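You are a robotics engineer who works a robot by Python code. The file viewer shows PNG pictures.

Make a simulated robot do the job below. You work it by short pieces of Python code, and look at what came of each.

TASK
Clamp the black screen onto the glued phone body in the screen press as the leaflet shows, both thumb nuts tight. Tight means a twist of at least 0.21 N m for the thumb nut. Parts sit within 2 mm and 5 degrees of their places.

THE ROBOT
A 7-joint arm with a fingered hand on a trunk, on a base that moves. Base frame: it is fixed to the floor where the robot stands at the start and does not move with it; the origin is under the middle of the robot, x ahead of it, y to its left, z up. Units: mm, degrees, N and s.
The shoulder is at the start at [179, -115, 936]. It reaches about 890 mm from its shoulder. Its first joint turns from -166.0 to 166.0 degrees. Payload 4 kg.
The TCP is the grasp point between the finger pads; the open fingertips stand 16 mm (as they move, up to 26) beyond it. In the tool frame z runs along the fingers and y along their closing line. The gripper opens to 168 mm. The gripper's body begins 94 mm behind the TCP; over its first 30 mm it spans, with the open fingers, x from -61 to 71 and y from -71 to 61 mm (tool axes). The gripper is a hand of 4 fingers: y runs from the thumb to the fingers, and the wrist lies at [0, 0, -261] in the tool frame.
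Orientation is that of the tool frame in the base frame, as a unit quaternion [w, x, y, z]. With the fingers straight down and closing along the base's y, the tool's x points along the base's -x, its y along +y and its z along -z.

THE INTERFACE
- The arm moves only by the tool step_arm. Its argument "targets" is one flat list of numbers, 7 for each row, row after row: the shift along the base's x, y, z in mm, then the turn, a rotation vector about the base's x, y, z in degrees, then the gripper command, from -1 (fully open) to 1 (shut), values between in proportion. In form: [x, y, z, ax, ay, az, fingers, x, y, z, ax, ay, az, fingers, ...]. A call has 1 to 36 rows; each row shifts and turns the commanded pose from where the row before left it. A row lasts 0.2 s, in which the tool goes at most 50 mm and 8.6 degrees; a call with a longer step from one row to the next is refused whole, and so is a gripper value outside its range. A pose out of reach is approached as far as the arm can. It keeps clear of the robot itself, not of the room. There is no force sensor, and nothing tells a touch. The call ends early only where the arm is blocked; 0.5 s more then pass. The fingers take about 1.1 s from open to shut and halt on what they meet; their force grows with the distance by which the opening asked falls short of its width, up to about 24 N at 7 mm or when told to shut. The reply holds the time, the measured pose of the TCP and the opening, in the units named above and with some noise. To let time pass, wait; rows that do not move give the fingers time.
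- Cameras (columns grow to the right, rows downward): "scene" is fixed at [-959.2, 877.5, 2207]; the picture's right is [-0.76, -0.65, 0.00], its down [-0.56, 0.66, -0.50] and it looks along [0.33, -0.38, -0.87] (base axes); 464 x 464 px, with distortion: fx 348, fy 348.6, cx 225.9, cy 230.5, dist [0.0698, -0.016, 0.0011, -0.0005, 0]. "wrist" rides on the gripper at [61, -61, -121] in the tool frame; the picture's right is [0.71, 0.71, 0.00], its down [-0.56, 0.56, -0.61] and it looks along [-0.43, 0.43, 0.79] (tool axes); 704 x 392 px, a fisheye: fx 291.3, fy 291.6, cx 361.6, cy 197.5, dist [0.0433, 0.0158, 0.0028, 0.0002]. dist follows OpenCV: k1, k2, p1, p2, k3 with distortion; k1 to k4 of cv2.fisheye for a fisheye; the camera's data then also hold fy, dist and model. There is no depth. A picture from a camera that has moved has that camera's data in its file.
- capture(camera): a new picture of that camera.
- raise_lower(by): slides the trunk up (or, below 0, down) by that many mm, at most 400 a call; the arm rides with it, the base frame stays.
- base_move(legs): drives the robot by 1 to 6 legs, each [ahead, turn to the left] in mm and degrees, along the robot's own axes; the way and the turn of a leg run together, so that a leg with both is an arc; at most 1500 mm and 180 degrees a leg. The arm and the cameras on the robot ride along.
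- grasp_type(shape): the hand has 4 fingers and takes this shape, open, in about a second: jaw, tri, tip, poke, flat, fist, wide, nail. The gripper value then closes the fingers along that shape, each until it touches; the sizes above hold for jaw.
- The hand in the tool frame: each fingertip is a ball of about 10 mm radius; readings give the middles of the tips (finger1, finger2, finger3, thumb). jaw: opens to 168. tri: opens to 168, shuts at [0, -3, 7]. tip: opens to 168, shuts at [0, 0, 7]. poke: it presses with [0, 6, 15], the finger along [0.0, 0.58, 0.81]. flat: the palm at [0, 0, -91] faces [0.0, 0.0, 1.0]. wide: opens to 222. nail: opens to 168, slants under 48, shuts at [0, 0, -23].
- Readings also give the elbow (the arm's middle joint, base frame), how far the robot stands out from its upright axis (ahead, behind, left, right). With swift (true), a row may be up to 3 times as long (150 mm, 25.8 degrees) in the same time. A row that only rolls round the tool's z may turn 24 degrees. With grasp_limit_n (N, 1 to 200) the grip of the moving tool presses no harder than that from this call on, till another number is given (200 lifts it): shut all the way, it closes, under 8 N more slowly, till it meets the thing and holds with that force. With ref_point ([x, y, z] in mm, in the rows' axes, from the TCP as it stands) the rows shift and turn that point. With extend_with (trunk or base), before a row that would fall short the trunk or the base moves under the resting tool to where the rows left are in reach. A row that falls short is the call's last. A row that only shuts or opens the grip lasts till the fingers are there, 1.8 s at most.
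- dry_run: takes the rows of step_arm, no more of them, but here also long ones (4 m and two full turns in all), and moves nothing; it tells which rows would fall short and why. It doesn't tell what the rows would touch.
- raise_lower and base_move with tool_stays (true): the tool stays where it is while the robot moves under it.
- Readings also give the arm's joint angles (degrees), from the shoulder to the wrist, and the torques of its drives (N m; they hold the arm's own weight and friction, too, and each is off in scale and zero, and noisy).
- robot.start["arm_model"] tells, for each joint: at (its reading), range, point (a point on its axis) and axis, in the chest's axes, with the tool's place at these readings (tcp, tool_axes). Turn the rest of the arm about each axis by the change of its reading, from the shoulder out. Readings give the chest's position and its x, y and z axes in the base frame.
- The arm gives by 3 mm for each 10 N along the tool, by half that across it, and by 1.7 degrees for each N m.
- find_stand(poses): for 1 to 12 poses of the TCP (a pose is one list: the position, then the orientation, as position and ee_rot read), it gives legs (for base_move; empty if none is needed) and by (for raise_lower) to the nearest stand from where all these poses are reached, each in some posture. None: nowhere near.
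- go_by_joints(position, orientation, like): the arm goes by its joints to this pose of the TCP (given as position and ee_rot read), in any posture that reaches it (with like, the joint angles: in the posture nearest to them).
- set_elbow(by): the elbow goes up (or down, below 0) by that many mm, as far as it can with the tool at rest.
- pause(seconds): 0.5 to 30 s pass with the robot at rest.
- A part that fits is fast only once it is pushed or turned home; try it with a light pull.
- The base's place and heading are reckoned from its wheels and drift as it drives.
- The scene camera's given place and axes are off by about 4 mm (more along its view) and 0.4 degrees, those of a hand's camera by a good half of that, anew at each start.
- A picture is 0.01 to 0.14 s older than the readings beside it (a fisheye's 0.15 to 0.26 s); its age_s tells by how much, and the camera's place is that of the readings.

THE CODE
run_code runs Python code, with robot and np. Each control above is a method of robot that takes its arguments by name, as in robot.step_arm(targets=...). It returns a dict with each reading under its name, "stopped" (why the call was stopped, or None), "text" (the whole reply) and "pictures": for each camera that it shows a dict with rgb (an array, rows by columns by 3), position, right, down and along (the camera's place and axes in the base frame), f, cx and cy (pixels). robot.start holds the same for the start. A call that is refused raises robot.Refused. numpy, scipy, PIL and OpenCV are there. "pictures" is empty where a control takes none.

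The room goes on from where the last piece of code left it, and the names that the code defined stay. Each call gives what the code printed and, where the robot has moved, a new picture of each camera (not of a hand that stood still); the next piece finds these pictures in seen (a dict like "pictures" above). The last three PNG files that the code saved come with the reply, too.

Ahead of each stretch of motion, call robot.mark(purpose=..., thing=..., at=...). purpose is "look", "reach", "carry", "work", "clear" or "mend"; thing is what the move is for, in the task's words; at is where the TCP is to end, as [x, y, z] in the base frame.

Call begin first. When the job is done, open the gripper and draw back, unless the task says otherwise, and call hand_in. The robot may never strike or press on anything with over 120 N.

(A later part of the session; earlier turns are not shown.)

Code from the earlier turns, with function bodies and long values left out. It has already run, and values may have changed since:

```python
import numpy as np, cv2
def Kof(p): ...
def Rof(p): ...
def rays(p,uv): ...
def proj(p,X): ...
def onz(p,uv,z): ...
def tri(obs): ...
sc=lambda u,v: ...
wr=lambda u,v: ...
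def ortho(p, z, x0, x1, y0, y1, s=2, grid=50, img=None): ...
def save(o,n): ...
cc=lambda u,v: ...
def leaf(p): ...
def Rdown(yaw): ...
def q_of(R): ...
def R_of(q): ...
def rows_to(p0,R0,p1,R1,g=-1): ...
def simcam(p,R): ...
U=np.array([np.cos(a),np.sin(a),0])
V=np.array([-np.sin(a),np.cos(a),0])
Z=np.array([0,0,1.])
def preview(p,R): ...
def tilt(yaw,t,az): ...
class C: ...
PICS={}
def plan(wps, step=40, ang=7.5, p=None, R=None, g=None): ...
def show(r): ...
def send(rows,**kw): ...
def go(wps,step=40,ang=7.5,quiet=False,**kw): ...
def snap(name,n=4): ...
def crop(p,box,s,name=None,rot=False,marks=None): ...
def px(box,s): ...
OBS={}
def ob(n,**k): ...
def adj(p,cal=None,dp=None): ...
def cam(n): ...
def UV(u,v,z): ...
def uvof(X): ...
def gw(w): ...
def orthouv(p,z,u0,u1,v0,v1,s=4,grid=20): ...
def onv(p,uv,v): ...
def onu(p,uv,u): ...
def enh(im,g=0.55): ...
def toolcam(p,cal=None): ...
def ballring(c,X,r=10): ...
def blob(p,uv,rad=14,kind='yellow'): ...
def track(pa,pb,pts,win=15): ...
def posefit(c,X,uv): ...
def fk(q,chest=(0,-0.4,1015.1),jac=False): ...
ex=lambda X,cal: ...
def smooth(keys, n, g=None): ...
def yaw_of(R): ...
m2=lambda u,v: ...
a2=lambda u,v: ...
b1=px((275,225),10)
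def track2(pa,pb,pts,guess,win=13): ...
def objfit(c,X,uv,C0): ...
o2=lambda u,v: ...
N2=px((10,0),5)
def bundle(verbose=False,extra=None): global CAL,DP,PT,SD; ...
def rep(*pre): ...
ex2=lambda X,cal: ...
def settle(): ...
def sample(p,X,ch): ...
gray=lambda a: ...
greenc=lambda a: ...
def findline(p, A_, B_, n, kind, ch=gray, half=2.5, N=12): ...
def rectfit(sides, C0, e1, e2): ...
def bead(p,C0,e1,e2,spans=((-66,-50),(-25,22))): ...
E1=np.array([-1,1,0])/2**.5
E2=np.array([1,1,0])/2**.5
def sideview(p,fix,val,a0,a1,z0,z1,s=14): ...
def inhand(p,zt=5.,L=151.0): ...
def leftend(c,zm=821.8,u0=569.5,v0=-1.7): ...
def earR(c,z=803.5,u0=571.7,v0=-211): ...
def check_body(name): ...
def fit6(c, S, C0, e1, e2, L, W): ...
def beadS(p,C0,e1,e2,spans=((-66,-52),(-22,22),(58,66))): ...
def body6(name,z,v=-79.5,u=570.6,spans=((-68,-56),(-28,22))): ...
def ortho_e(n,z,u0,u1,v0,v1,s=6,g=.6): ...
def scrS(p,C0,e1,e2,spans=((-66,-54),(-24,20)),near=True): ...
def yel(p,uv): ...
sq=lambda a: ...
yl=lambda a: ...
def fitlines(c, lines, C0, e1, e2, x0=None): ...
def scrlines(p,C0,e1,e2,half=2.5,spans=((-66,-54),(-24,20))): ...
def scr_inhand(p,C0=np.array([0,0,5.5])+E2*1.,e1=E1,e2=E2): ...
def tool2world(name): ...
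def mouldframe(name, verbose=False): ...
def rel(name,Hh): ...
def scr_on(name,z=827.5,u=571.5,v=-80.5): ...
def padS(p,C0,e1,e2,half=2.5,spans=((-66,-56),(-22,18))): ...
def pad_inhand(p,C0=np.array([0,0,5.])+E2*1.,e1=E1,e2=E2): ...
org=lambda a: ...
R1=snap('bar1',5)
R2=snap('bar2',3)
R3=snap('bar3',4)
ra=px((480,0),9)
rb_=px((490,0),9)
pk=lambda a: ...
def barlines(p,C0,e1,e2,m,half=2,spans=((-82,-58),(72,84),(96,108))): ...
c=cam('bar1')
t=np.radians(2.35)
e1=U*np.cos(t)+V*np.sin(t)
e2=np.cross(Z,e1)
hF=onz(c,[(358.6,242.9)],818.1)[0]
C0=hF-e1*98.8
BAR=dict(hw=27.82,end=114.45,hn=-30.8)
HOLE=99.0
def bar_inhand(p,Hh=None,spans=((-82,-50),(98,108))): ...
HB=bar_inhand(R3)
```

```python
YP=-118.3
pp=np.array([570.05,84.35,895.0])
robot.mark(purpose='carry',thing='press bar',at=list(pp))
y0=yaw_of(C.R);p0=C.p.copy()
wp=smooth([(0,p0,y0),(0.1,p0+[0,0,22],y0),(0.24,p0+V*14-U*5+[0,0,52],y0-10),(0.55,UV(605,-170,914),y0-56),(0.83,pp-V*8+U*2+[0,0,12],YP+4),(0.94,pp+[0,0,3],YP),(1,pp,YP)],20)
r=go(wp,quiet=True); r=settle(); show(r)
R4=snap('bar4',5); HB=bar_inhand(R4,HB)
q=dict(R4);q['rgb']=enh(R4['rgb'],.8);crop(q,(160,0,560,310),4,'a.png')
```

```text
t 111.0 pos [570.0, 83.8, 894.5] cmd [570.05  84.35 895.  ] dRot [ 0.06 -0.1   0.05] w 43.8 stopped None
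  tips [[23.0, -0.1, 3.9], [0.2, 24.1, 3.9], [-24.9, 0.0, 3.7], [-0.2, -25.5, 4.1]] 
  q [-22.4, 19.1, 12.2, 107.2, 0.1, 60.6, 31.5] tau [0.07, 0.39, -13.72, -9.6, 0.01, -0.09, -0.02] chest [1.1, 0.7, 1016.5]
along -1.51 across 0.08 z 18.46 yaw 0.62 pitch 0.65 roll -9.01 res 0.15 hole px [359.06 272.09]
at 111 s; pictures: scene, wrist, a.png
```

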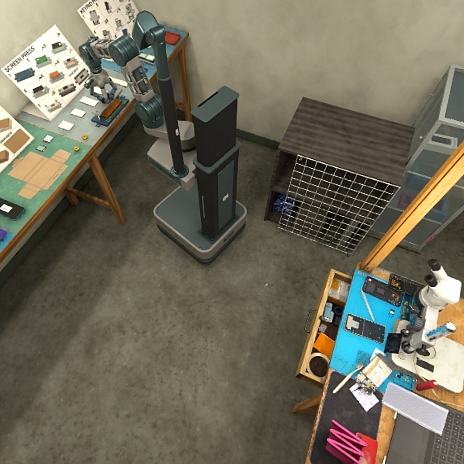

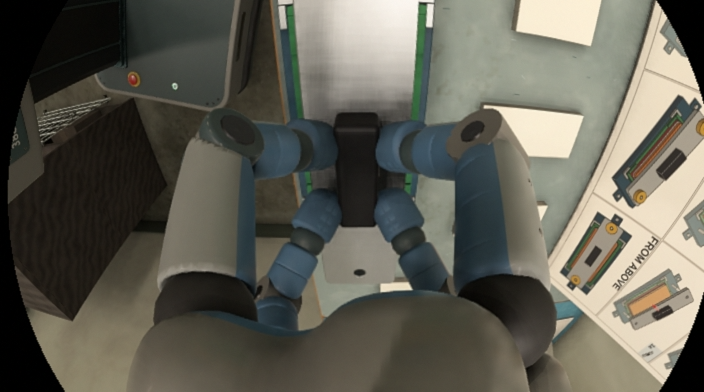

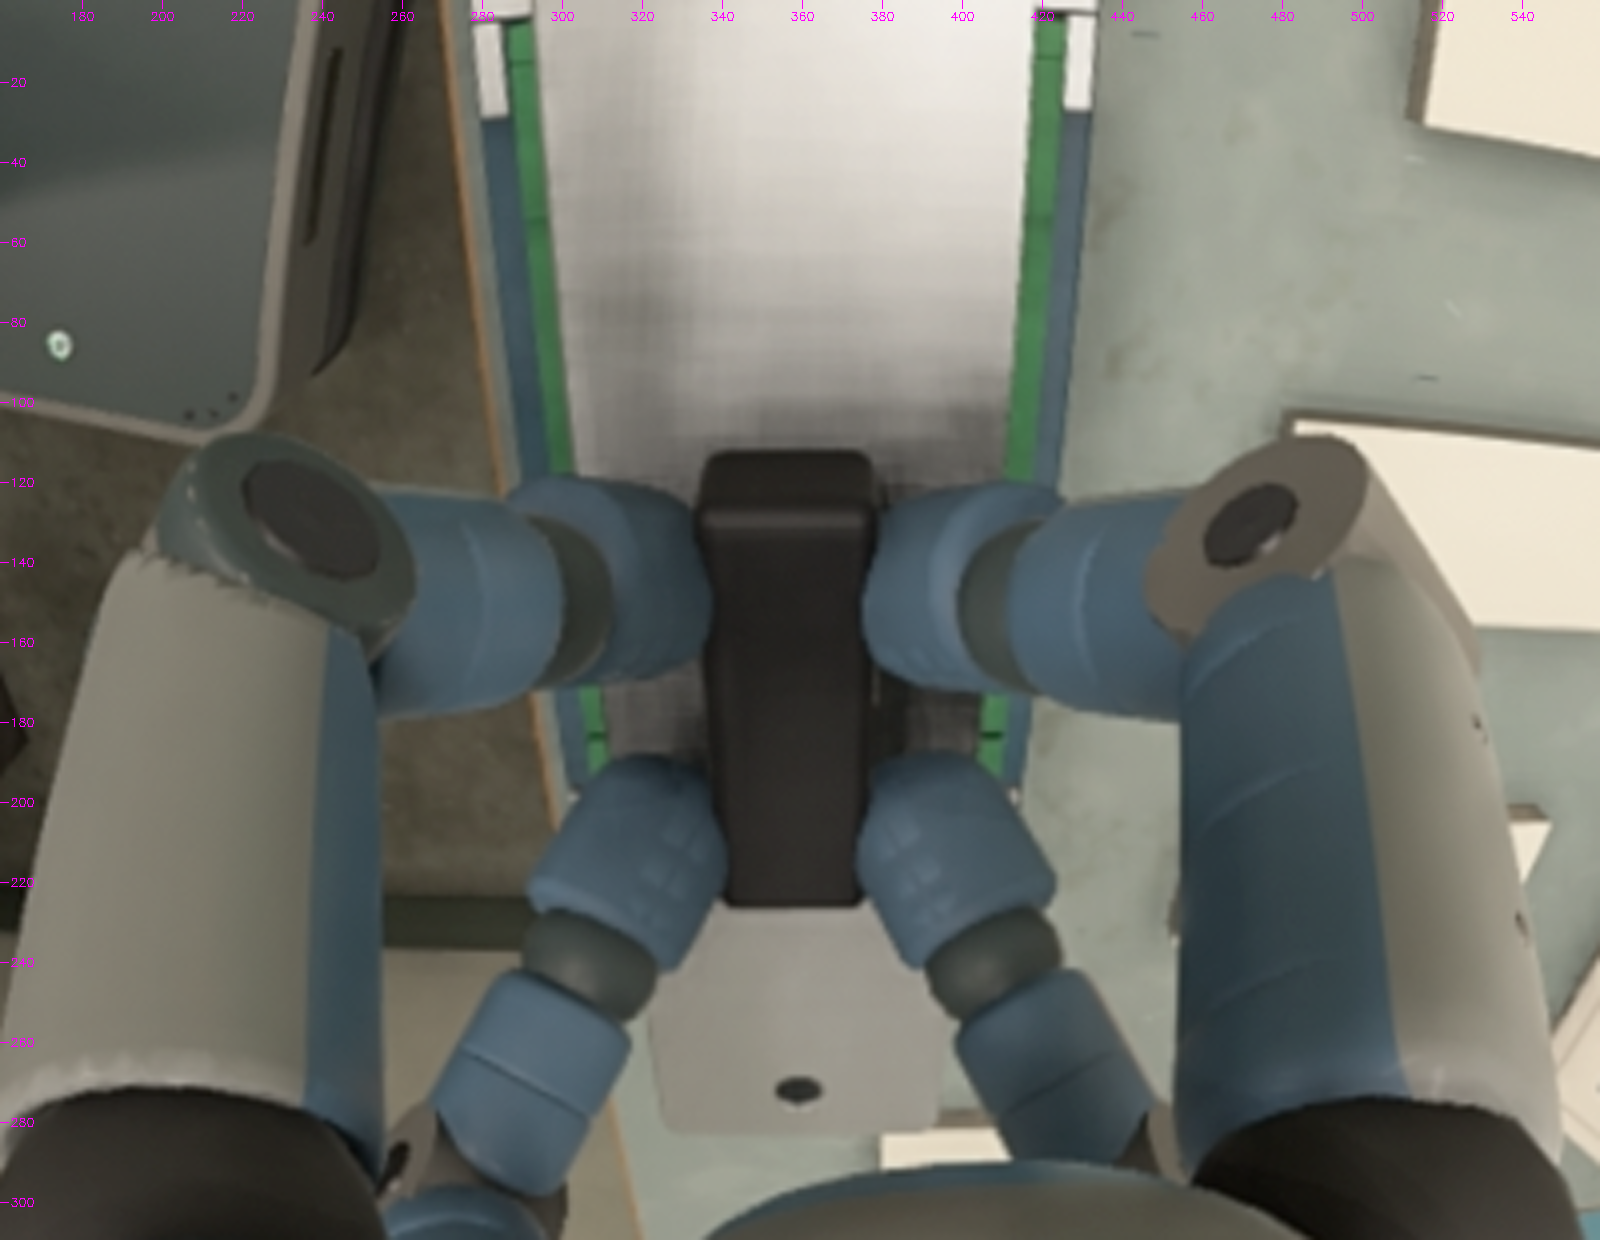

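```python
HB=(E1*-0.55+E2*0.83+np.array([0,0,20.5]),E1*np.cos(np.radians(.45))+E2*np.sin(np.radians(.45)),-E1*np.sin(np.radians(.45))+E2*np.cos(np.radians(.45)))
def pressframe(name,zg=817.2,zb=813.1,vs=((-14,-70),(-108,-122)),verbose=True):
    c=cam(name); o={}
    ul=lambda v:569.3-0.0135*(v-5)
    P_=lambda du,v,z:UV(ul(v)+du,v,z)
    o['gN']=uvof(findline(c,P_(-49,2,zg),P_(-49,-8,zg),U,'up',gray,2,6)).mean(0); o['gNi']=uvof(findline(c,P_(-44.3,2,zg),P_(-44.3,-8,zg),U,'down',gray,2,6)).mean(0)
    o['gF']=uvof(findline(c,P_(49,2,zg),P_(49,-8,zg),U,'down',gray,2,6)).mean(0); o['gFi']=uvof(findline(c,P_(44.3,2,zg),P_(44.3,-8,zg),U,'up',gray,2,6)).mean(0)
    o['eN']=uvof(findline(c,P_(-47.5,-11,zg),P_(-45.8,-11,zg),V,'up',gray,3,4)).mean(0); o['eF']=uvof(findline(c,P_(45.8,-10,zg),P_(47.5,-10,zg),V,'up',gray,3,4)).mean(0)
    N=np.vstack([uvof(findline(c,P_(-50,a,zb),P_(-50,b,zb),U,'down',lambda a:a[...,0],2,8)) for a,b in vs]); Fq=np.vstack([uvof(findline(c,P_(50,a,zb),P_(50,b,zb),U,'up',lambda a:a[...,0],2,8)) for a,b in vs])
    mid=(N+Fq)/2; k=np.polyfit(mid[:,1],mid[:,0],1)
    ug=(o['gN'][0]+o['gNi'][0]+o['gF'][0]+o['gFi'][0])/4; ve=(o['eN'][1]+o['eF'][1])/2
    if verbose: print(name,'guides u %.2f (outer w %.1f) end v %.2f'%(ug,o['gF'][0]-o['gN'][0],ve),'base line: u(-3) %.2f u(-120) %.2f slope %.2f w %.1f'%(np.polyval(k,-3),np.polyval(k,-120),-np.degrees(k[0]),(Fq-N)[:,0].mean()))
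    return ug,ve,k
ug,ve,k=pressframe('bar4'); pressframe('or10',vs=((-55,-70),(-70,-105))); pressframe('green13',vs=((-55,-70),(-70,-105)))
print('bundle guide end',uvof(PT['g farL end2']))
R_,t_=tool2world('bar4'); C0,e1,e2=HB
print('holes',uvof(R_@(C0-e1*HOLE)+t_),uvof(R_@(C0+e1*HOLE)+t_))
for nm in('bar3','bar4'):
    c=toolcam(PICS[nm]); L=barlines(c,C0,e1,e2,BAR,1.5,((-82,-50),)); print(nm,[np.round(np.median((Pp-C0)@(e1 if k_=='a' else e2)),2) for k_,off,Pp in L])
```

```text
bar4 guides u 569.43 (outer w 97.9) end v -9.64 base line: u(-3) 569.71 u(-120) 570.66 slope 0.46 w 100.6
or10 guides u 569.69 (outer w 97.6) end v -10.08 base line: u(-3) 569.77 u(-120) 571.26 slope 0.73 w 100.5
green13 guides u 569.07 (outer w 98.2) end v -9.94 base line: u(-3) 568.97 u(-120) 570.99 slope 0.99 w 101.1
bundle guide end [616.05  -9.19 817.84]
holes [570.49  19.61 873.46] [ 573.19 -178.37  874.06]
bar3 [np.float64(27.89), np.float64(-27.84), np.float64(114.55), np.float64(-30.8)]
bar4 [np.float64(27.84), np.float64(-28.09), np.float64(113.52), np.float64(-30.82)]
at 111 s; pictures: none, as the robot has not moved
```

```python
import inspect
print(C.p, C.g, yaw_of(C.R), HB)
print(list(PICS.keys()))
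```

```text
[570.05  84.35 895.  ] 0.7857142857142857 -118.3 (array([ 0.98,  0.2 , 20.5 ]), array([-0.7 ,  0.71,  0.  ]), array([0.71, 0.7 , 0.  ]))
['start', 'leaf', 'mid', 'green1', 'green2', 'green3', 'green4', 'green5', 'green6', 'green7', 'green8', 'green9', 'green10', 'green11', 'green12', 'green13', 'body1', 'body1b', 'body2', 'body3', 'body4', 'body5', 'body6', 'body7', 'body8', 'body9', 'body10', 'body11', 'body12', 'body13', 'body14', 'body15', 'scr1', 'scr2', 'scr3', 'scr4', 'scr5', 'scr6', 'scr7', 'scr8', 'scr9', 'scr10', 'or1', 'or2', 'or3', 'or4', 'or5', 'or6', 'or7', 'or8', 'or9', 'or10', 'bar1', 'bar2', 'bar3', 'bar4']
at 111 s; pictures: none, as the robot has not moved
```

```python
p=PICS['bar4']; c=cam('bar4')
R,t=tool2world('bar4')
marks=[proj(c,UV(569.2,19.1,858.3)), proj(c,UV(570.49,19.61,874.5))]
print(marks)
save(cv2.resize(enh(p['rgb'],0.6),None,fx=2,fy=2,interpolation=cv2.INTER_CUBIC),'a.png')
q=dict(p); q['rgb']=enh(p['rgb'],0.6)
crop(q,(310,230,410,330),8,'b.png',marks=marks)
```

```text
[array([[353.43, -25.73]]), array([[355.46, -29.83]])]
at 111 s; pictures: a.png, b.png
```

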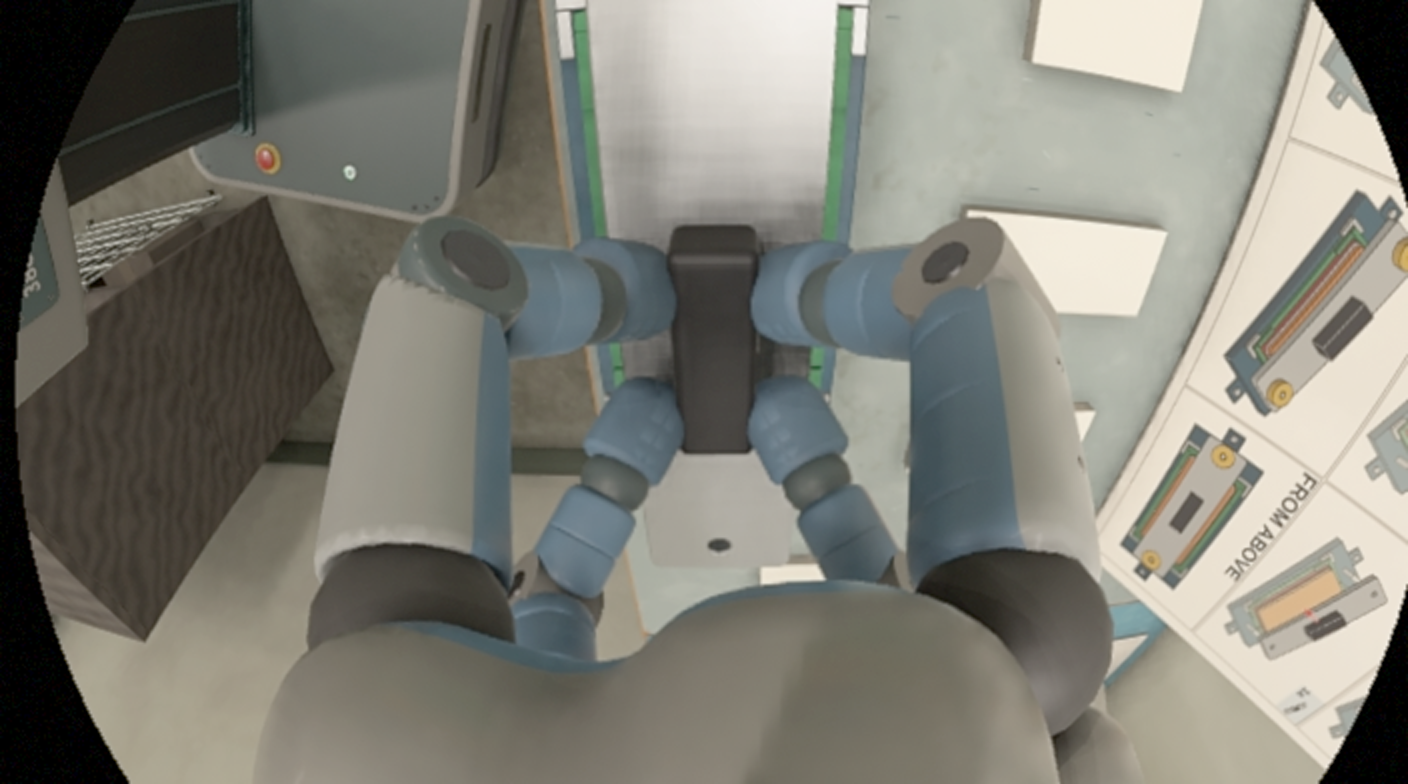

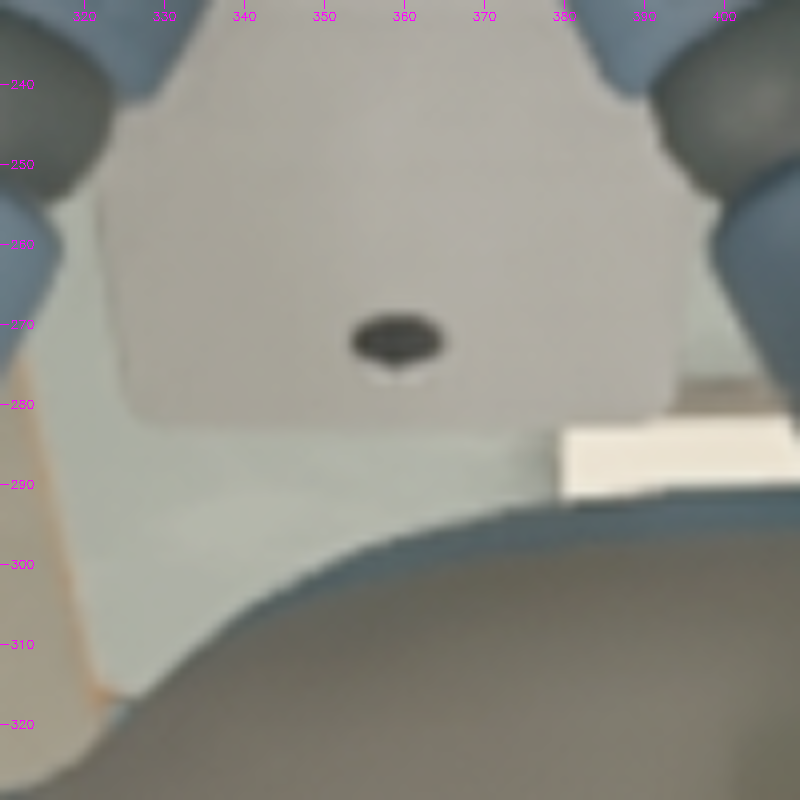

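```python
tgt=C.p-1.3*U-0.3*V; tgt[2]=892.0
robot.mark(purpose='carry',thing='press bar',at=[float(tgt[0]),float(tgt[1]),863.0])
r=go([(tgt,None,None)])
r=settle(); show(r)
p=snap('bar5')
def barholes(name):
    R,t=tool2world(name)
    hs=[uvof(R@(HB[0]+s*99.0*HB[1])+t) for s in (-1,1)]
    print('holes',np.round(hs,2).tolist(), 'z',[(R@(HB[0]+s*99.0*HB[1])+t)[2].round(1) for s in (-1,1)])
    print('hole px',np.round(blob(PICS[name],(359,272),14,'dark'),2))
    return hs
barholes('bar5'); pressframe('bar5')
```

```text
t 111.7 pos [569.5, 83.9, 890.5] cmd [568.89  83.7  892.  ] dRot [ 0.06 -0.1   0.05] w 42.7 stopped None
  tips [[23.0, -0.1, 3.9], [0.2, 24.1, 3.9], [-24.9, 0.0, 3.7], [0.1, -24.7, 3.9]] 
  q [-22.4, 19.3, 12.1, 108.0, 0.1, 59.9, 31.4] tau [0.11, 0.62, -13.76, -9.28, -0.03, -0.09, -0.04] chest [1.1, 0.8, 1016.5]
t 112.2 pos [569.4, 84.0, 890.6] cmd [568.89  83.7  892.  ] dRot [ 0.06 -0.1   0.05] w 42.7 stopped None
  tips [[23.0, -0.1, 3.9], [0.2, 24.1, 3.9], [-24.9, 0.0, 3.7], [0.1, -24.7, 3.9]] 
  q [-22.4, 19.3, 12.1, 108.0, 0.1, 59.9, 31.4] tau [-0.16, 0.25, -13.31, -9.14, 0.02, -0.08, -0.01] chest [1.1, 0.7, 1016.5]
holes [[568.99, 17.48, 870.27], [571.63, -180.5, 870.73]] z [np.float64(870.3), np.float64(870.7)]
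hole px [359.26 272.61]
bar5 guides u 569.77 (outer w 97.8) end v -10.91 base line: u(-3) 570.03 u(-120) 570.97 slope 0.46 w 100.4
at 112 s; pictures: scene, wrist
```

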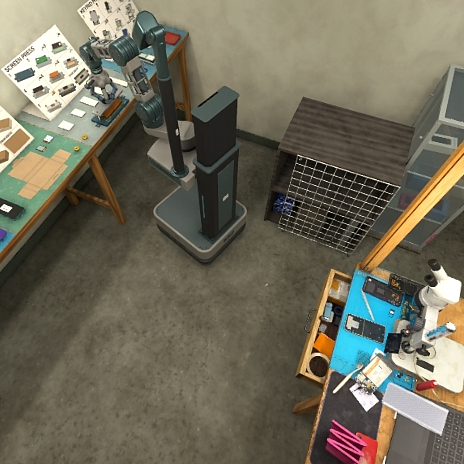

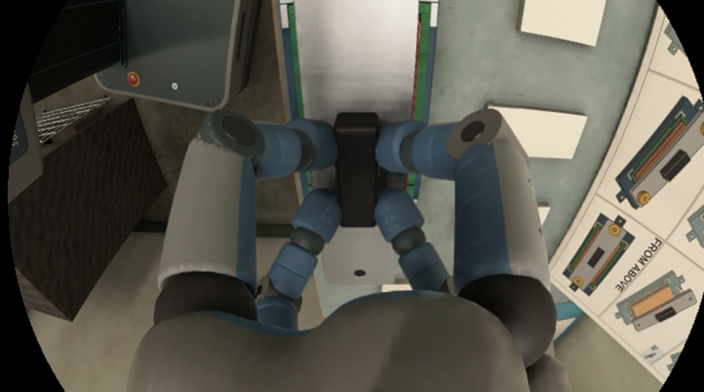

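```python
tgt=C.p+0.2*U+0.3*V; tgt[2]=884.0
r=go([(tgt,None,None,2.0)])
r=settle(); show(r)
p=snap('bar6'); barholes('bar6'); pressframe('bar6')
q=dict(p); q['rgb']=enh(p['rgb'],0.6)
crop(q,(310,230,410,330),8,'b.png')
```

```text
t 113.7 pos [568.6, 83.3, 884.9] cmd [568.99  84.04 884.  ] dRot [ 0.06 -0.1   0.05] w 42.7 stopped None
  tips [[23.0, -0.1, 3.9], [0.2, 24.1, 3.9], [-24.9, 0.0, 3.7], [0.1, -24.7, 3.9]] 
  q [-22.5, 19.3, 12.7, 108.6, 0.1, 58.8, 31.4] tau [0.06, 0.39, -13.78, -9.41, 0.09, -0.07, -0.04] chest [1.1, 0.7, 1016.5]
t 114.2 pos [568.6, 83.3, 885.0] cmd [568.99  84.04 884.  ] dRot [ 0.06 -0.1   0.05] w 42.7 stopped None
  tips [[23.0, -0.1, 3.9], [0.2, 24.1, 3.9], [-24.9, 0.0, 3.7], [0.1, -24.7, 3.9]] 
  q [-22.5, 19.3, 12.7, 108.6, 0.1, 58.8, 31.4] tau [-0.06, 0.38, -13.82, -9.26, -0.05, -0.07, -0.03] chest [1.1, 0.7, 1016.5]
holes [[567.99, 18.35, 864.48], [570.48, -179.64, 864.74]] z [np.float64(864.5), np.float64(864.7)]
hole px [359.25 272.6 ]
bar6 guides u 568.65 (outer w 97.8) end v -10.79 base line: u(-3) 568.43 u(-120) 570.97 slope 1.24 w 101.0
at 114 s; pictures: scene, wrist, b.png
```

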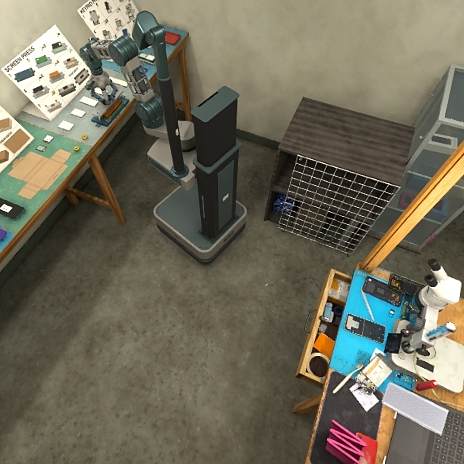

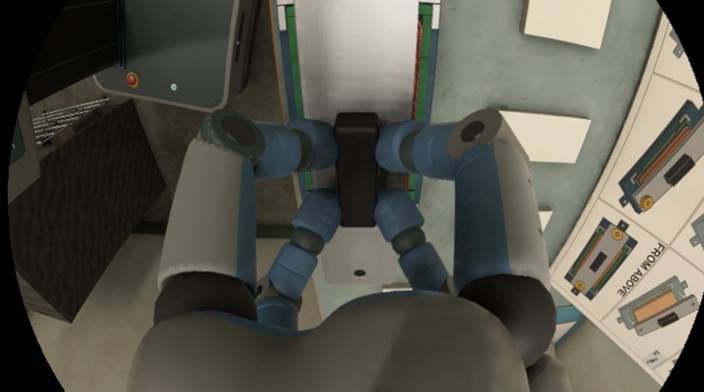

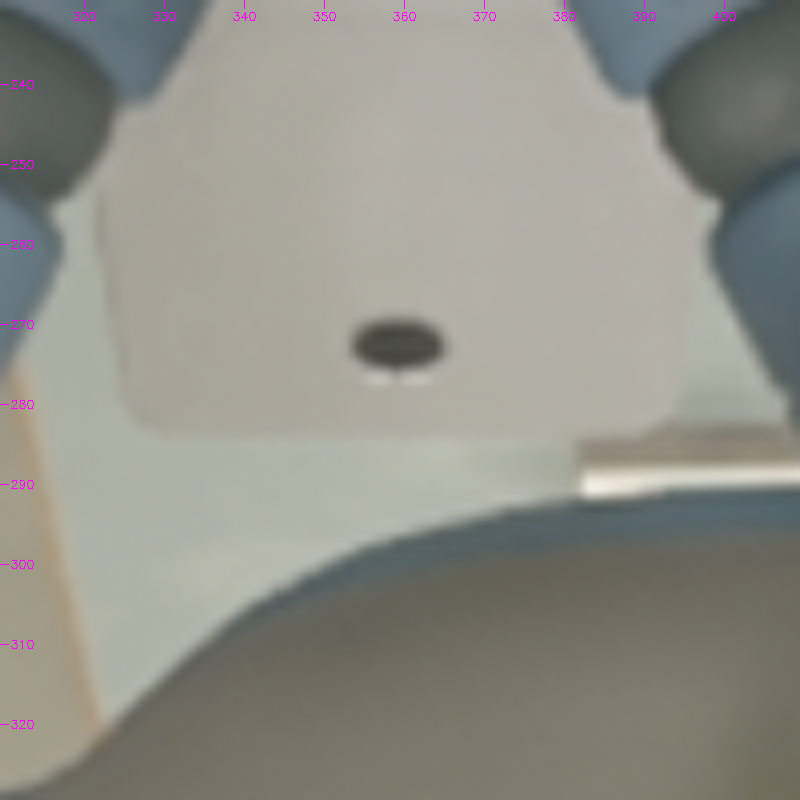

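```python
tgt=C.p+0.2*U; tgt[2]=867.0
r=go([(tgt,None,None,3.0)])
r=settle(); show(r)
p=snap('bar7'); barholes('bar7')
q=dict(p); q['rgb']=enh(p['rgb'],0.6)
crop(q,(310,230,410,330),8,'b.png')
```

```text
t 115.9 pos [569.2, 83.1, 868.0] cmd [569.19  84.1  867.  ] dRot [ 0.06 -0.1   0.05] w 42.6 stopped None
  tips [[23.0, -0.1, 3.9], [0.2, 24.1, 3.9], [-24.9, 0.0, 3.7], [0.1, -24.7, 3.9]] 
  q [-22.5, 19.3, 14.3, 110.1, 0.1, 55.6, 31.4] tau [-0.08, 0.42, -14.06, -9.05, -0.01, -0.07, -0.02] chest [1.0, 0.7, 1016.5]
t 116.4 pos [569.1, 83.1, 868.1] cmd [569.19  84.1  867.  ] dRot [ 0.06 -0.1   0.05] w 42.6 stopped None
  tips [[23.0, -0.1, 3.9], [0.2, 24.1, 3.9], [-24.9, 0.0, 3.7], [0.1, -24.7, 3.9]] 
  q [-22.5, 19.3, 14.3, 110.1, 0.1, 55.6, 31.4] tau [0.1, 0.48, -13.91, -8.69, -0.01, -0.1, -0.02] chest [1.1, 0.7, 1016.5]
holes [[568.48, 19.53, 847.18], [571.45, -178.45, 847.52]] z [np.float64(847.2), np.float64(847.5)]
hole px [359.32 274.54]
at 116 s; pictures: scene, wrist, b.png
```

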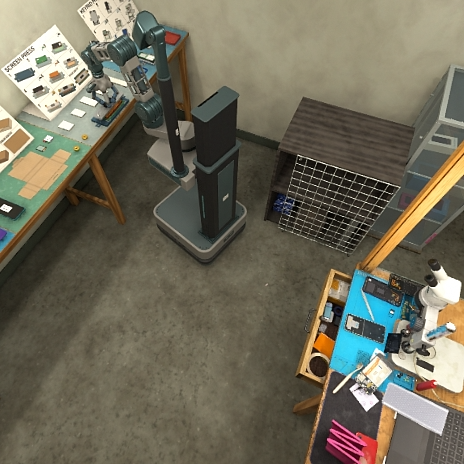

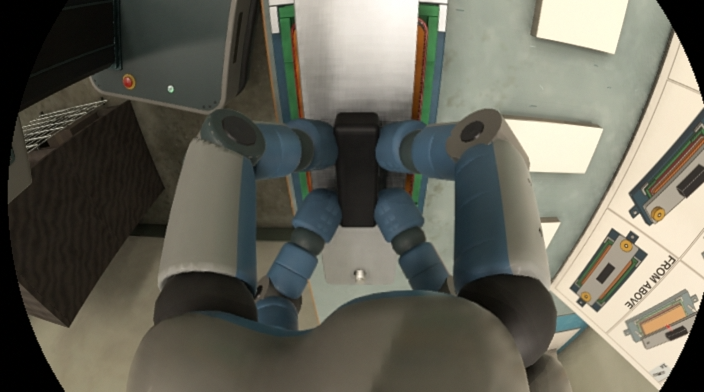

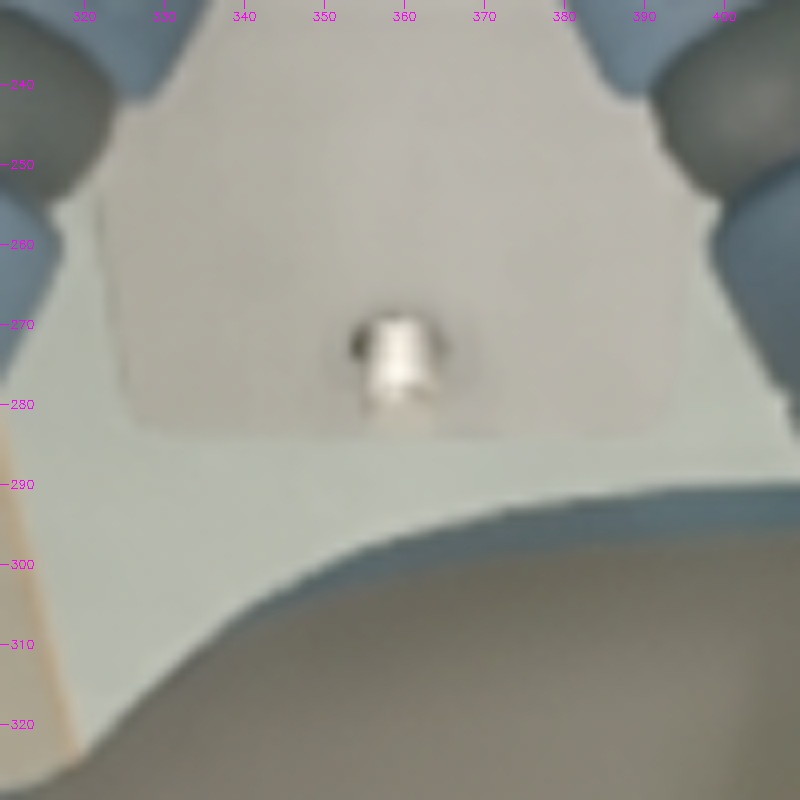

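```python
tgt=C.p.copy(); tgt[2]=861.5
r=go([(tgt,None,None,2.0)])
r=settle(); show(r)
p=snap('bar8'); barholes('bar8')
q=dict(p); q['rgb']=enh(p['rgb'],0.6)
crop(q,(310,230,410,330),8,'b.png')
print(robot.start['arm_model'])
```

```text
t 117.5 pos [568.7, 82.5, 862.9] cmd [569.19  84.1  861.5 ] dRot [ 0.06 -0.1   0.05] w 42.6 stopped None
  tips [[23.0, -0.1, 3.9], [0.2, 24.1, 3.9], [-24.9, 0.0, 3.7], [0.1, -24.7, 3.9]] 
  q [-22.5, 19.4, 14.9, 110.6, 0.1, 54.6, 31.4] tau [-0.06, 0.49, -13.95, -9.09, 0.0, -0.07, 0.0] chest [1.0, 0.7, 1016.5]
t 118.0 pos [568.9, 82.5, 863.0] cmd [569.19  84.1  861.5 ] dRot [ 0.06 -0.1   0.05] w 42.6 stopped None
  tips [[23.0, -0.1, 3.9], [0.2, 24.1, 3.9], [-24.9, 0.0, 3.7], [0.1, -24.7, 3.9]] 
  q [-22.5, 19.4, 14.9, 110.5, 0.1, 54.6, 31.4] tau [-0.16, 0.37, -13.89, -9.09, 0.02, -0.11, 0.01] chest [1.1, 0.7, 1016.5]
holes [[568.31, 18.39, 841.67], [570.78, -179.6, 842.1]] z [np.float64(841.7), np.float64(842.1)]
hole px [359.35 276.35]
{'at': [44.04, -84.93, -11.06, 97.11, -0.12, 93.96, -48.99], 'range': [[-164.0, 164.0], [-135.0, 135.0], [-84.0, 118.0], [2.0, 147.0], [-84.0, 84.0], [-115.0, 115.0], [-172.0, 172.0]], 'point': [[60.0, 0.0, -159.7], [179.3, -115.4, -79.7], [179.3, -115.4, 0.1], [168.0, -125.3, 264.4], [325.6, 11.3, 314.8], [382.0, 60.3, 320.0], [382.0, 60.3, 250.0]], 'axis': [[0.0, 0.0, -1.0], [0.0, 0.0, -1.0], [-0.6546, 0.7559, 0.0], [-0.6546, 0.7559, 0.0], [0.0522, 0.0452, -0.9976], [-0.6563, 0.7545, -0.0001], [0.0, -0.0001, -1.0]], 'slides': [False, False, False, False, False, False, False], 'tcp': [382.0, 60.2, 59.2], 'tool_axes': [[-1.0, -0.0001, 0.0], [-0.0001, 1.0, -0.0001], [0.0, -0.0001, -1.0]]}
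at 118 s; pictures: scene, wrist, b.png
```

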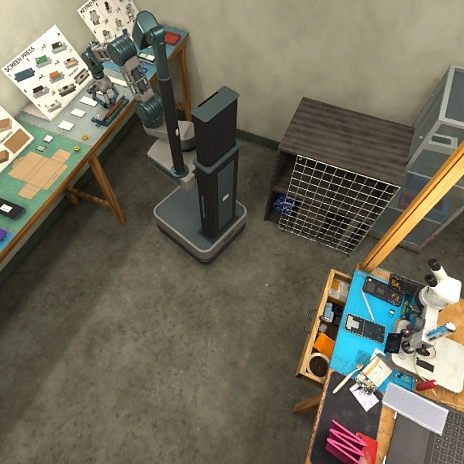

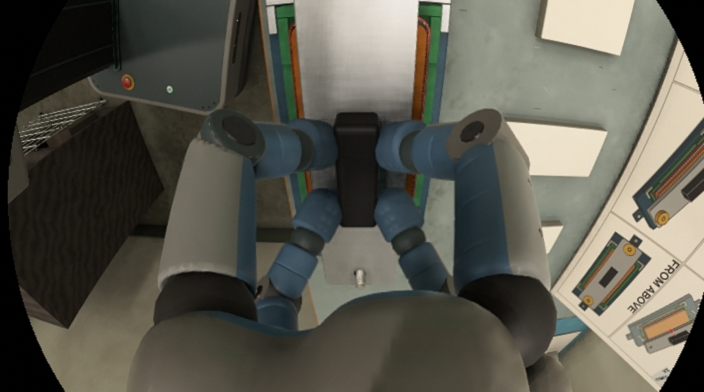

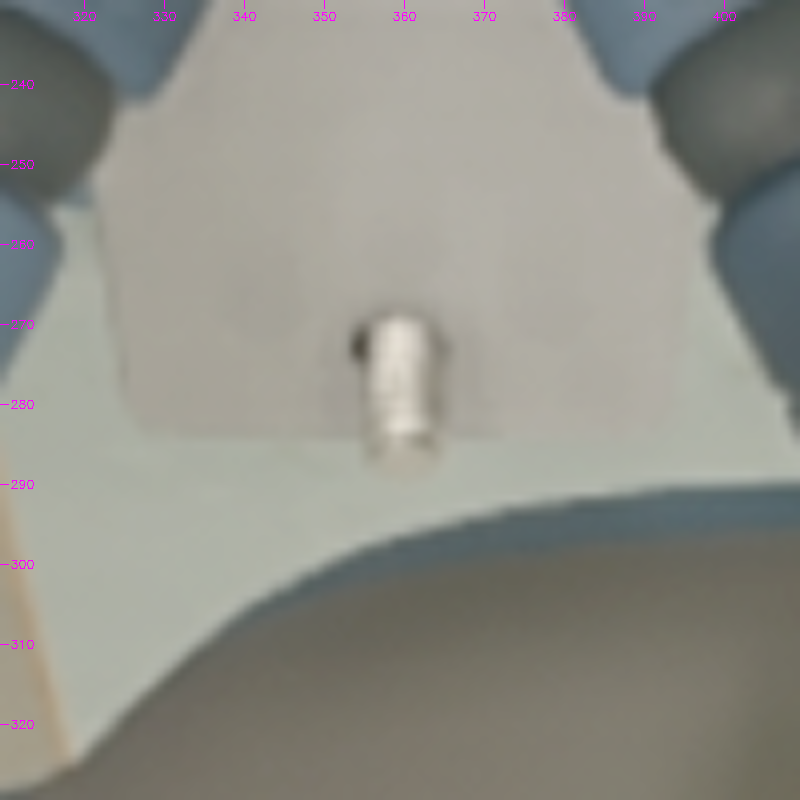

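```python
tgt=C.p.copy(); tgt[2]=859.0
r=go([(tgt,None,None,1.5)])
r=settle(); show(r)
p=snap('bar9'); barholes('bar9')
q=dict(p); q['rgb']=enh(p['rgb'],0.6)
crop(q,(310,230,410,330),8,'b.png')
```

```text
t 118.9 pos [569.2, 83.0, 860.4] cmd [569.19  84.1  859.  ] dRot [ 0.06 -0.1   0.05] w 42.6 stopped None
  tips [[23.0, -0.1, 3.9], [0.2, 24.1, 3.9], [-24.9, 0.0, 3.7], [0.1, -24.7, 3.9]] 
  q [-22.5, 19.4, 15.2, 110.6, 0.0, 54.3, 31.4] tau [0.0, 0.67, -13.38, -8.0, -0.05, -0.17, -0.01] chest [0.4, 0.5, 1015.3]
t 119.4 pos [569.1, 82.9, 860.4] cmd [569.19  84.1  859.  ] dRot [ 0.06 -0.1   0.05] w 42.6 stopped None
  tips [[23.0, -0.1, 3.9], [0.2, 24.1, 3.9], [-24.9, 0.0, 3.7], [0.1, -24.7, 3.9]] 
  q [-22.5, 19.4, 15.2, 110.6, 0.0, 54.3, 31.4] tau [-0.14, 0.29, -13.05, -8.04, 0.04, -0.07, -0.04] chest [0.4, 0.5, 1015.2]
holes [[568.71, 19.0, 839.6], [571.39, -178.98, 839.63]] z [np.float64(839.6), np.float64(839.6)]
hole px [358.65 278.23]
at 119 s; pictures: scene, wrist, b.png
```

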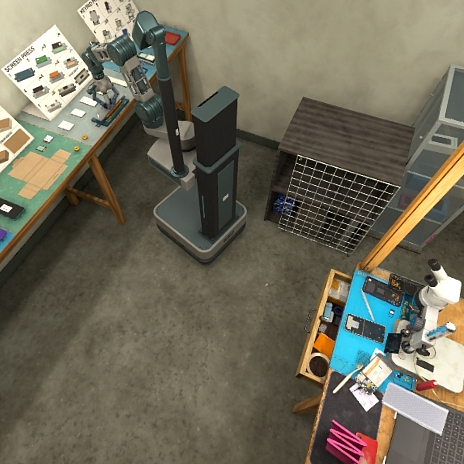

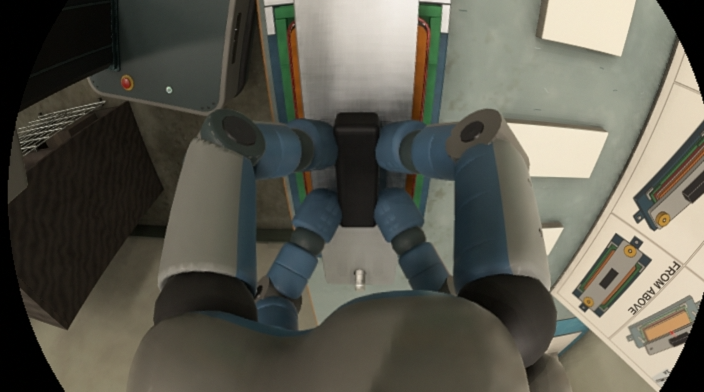

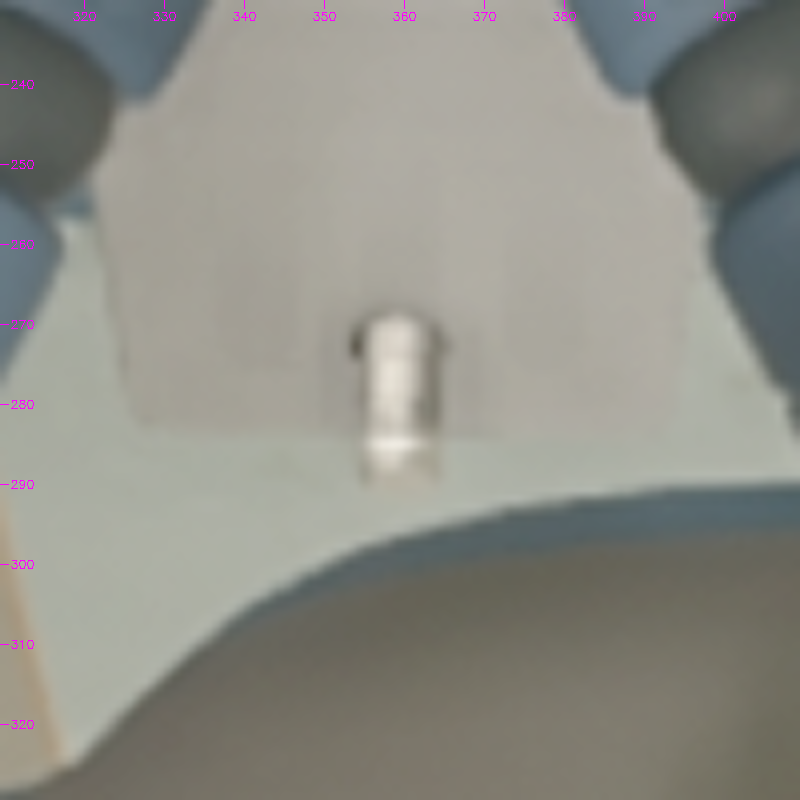

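```python
p=PICS['leaf']
save(cv2.resize(p['rgb'],None,fx=2.2,fy=2.2,interpolation=cv2.INTER_CUBIC),'a.png')
# where were the nuts seen best?
for n in PICS:
    try:
        c=cam(n)
    except Exception as e: continue
    for k,(u,v) in enumerate([(574.8,155.8),(563.3,241.7)]):
        X=UV(u,v,813.3); q=proj(c,X)[0]; d=np.linalg.norm(X-c['position'])
        if 20<q[0]<684 and 10<q[1]<382 and d<420: print(n,k,q.round(),round(d))
```

```text
mid 0 [553.  80.] 304
mid 1 [621.  82.] 359
at 119 s; pictures: a.png
```

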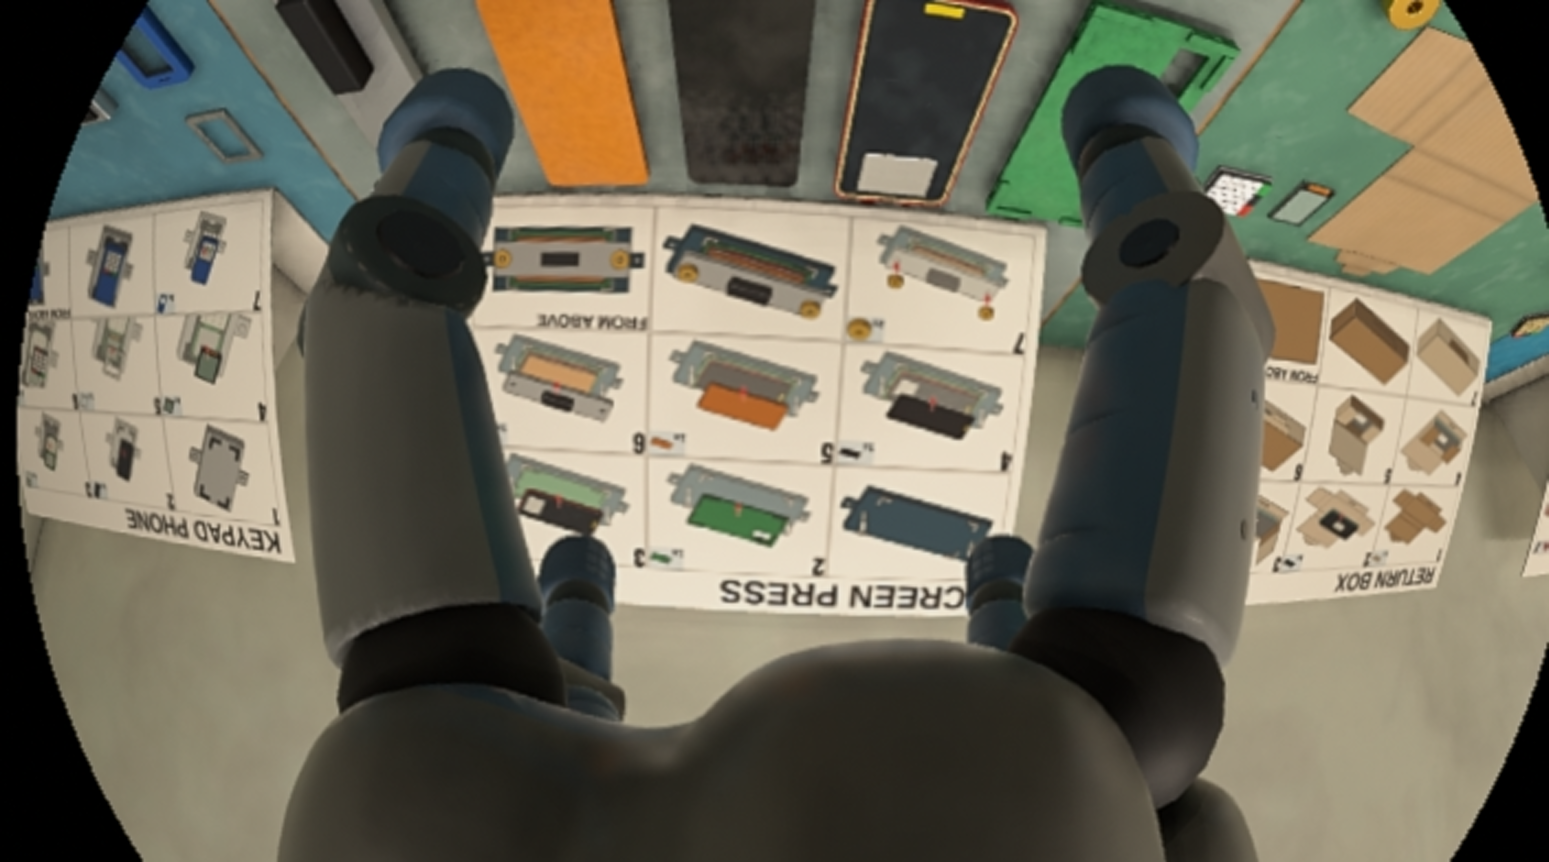

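```python
robot.mark(purpose='clear',thing='press bar',at=[float(C.p[0]),float(C.p[1]),900.0])
r=go([(None,None,gw(62))])
p0=C.p.copy()
N1=UV(574.8,155.8,813.3)
hov=N1.copy(); hov[2]=868
robot.mark(purpose='reach',thing='first thumb nut',at=[float(N1[0]),float(N1[1]),816.0])
keys=[(0,p0,-118.3),(0.1,p0+[0,0,20],-118.3),(0.22,p0+[0,0,42]+8*V,-110),(0.55,UV(572,50,908),-70),(0.85,UV(574.5,143,890),-35),(1,hov,-28.6)]
wps=smooth(keys,15)
print([ (np.round(uvof(w[0]),0).tolist(),round(yaw_of(w[1]),1)) for w in wps])
r=go(wps)
r=settle(); show(r)
p=snap('nut1a')
```

```text
t 120.6 pos [569.1, 83.7, 859.1] cmd [569.19  84.1  859.  ] dRot [ 0.06 -0.1   0.05] w 63.3 stopped None
  tips [[40.5, -0.5, 6.1], [0.3, 39.6, 5.8], [-39.2, -0.2, 6.2], [0.6, -41.4, 6.3]] 
  q [-22.5, 19.3, 15.3, 110.6, 0.1, 54.1, 31.4] tau [-0.14, 0.48, -12.74, -7.71, -0.02, -0.09, -0.03] chest [0.3, 0.5, 1015.2]
[([570.0, -80.0, 873.0], np.float64(-118.3)), ([570.0, -79.0, 886.0], np.float64(-117.3)), ([570.0, -74.0, 899.0], np.float64(-111.8)), ([570.0, -64.0, 903.0], np.float64(-105.6)), ([570.0, -42.0, 905.0], np.float64(-98.0)), ([571.0, -14.0, 907.0], np.float64(-89.4)), ([571.0, 17.0, 908.0], np.float64(-80.6)), ([572.0, 44.0, 908.0], np.float64(-72.0)), ([572.0, 68.0, 907.0], np.float64(-63.7)), ([573.0, 92.0, 904.0], np.float64(-54.7)), ([574.0, 116.0, 900.0], np.float64(-46.1)), ([574.0, 134.0, 894.0], np.float64(-38.8)), ([575.0, 145.0, 888.0], np.float64(-34.0)), ([575.0, 152.0, 879.0], np.float64(-30.7)), ([575.0, 156.0, 868.0], np.float64(-28.6))]
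t 125.1 pos [506.1, 312.1, 869.6] cmd [507.42 311.75 868.  ] dRot [ 0.  0. -0.] w 62.7 stopped None
  tips [[40.6, 0.3, 6.2], [0.4, 39.7, 6.8], [-39.2, -0.2, 6.2], [0.6, -41.4, 6.3]] 
  q [-30.7, -6.0, 18.5, 103.9, 0.0, 57.5, -24.8] tau [0.03, 0.98, -13.06, -7.81, -0.09, -0.17, 0.02] chest [0.2, 0.6, 1015.2]
t 125.6 pos [507.2, 310.2, 868.9] cmd [507.42 311.75 868.  ] dRot [ 0.11 -0.03 -0.  ] w 62.7 stopped None
  tips [[40.6, 0.3, 6.2], [0.4, 39.7, 6.8], [-39.2, -0.2, 6.2], [0.6, -41.4, 6.3]] 
  q [-30.7, -6.0, 18.6, 103.9, 0.0, 57.5, -24.7] tau [0.0, 0.52, -13.47, -7.96, -0.01, -0.08, -0.02] chest [0.4, 0.6, 1015.2]
at 126 s; pictures: scene, wrist
```

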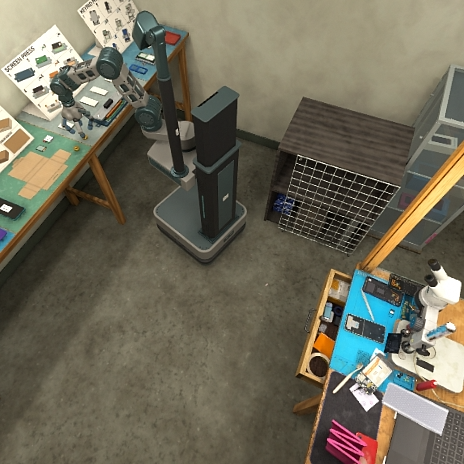

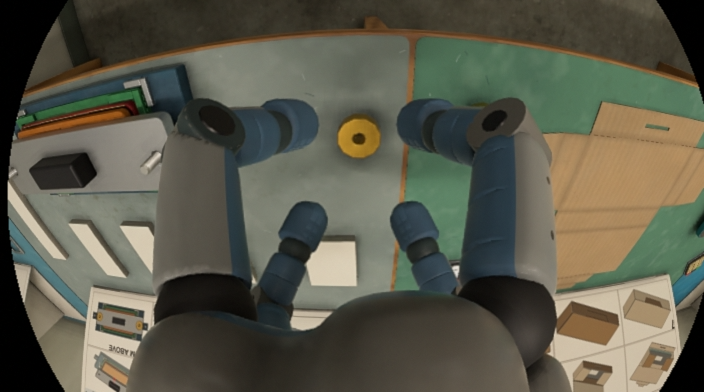

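```python
p=PICS['nut1a']; c=cam('nut1a')
q=dict(p); q['rgb']=enh(p['rgb'],0.7)
crop(q,(325,100,395,170),12,'a.png')
save(ortho_e('nut1a',813.3,550,600,130,180,16,.7),'b.png')
crop(q,(0,50,210,220),5,'c.png',marks=[proj(c,UV(568.95,19.46,858.3))])
```

```text
at 126 s; pictures: a.png, b.png, c.png
```

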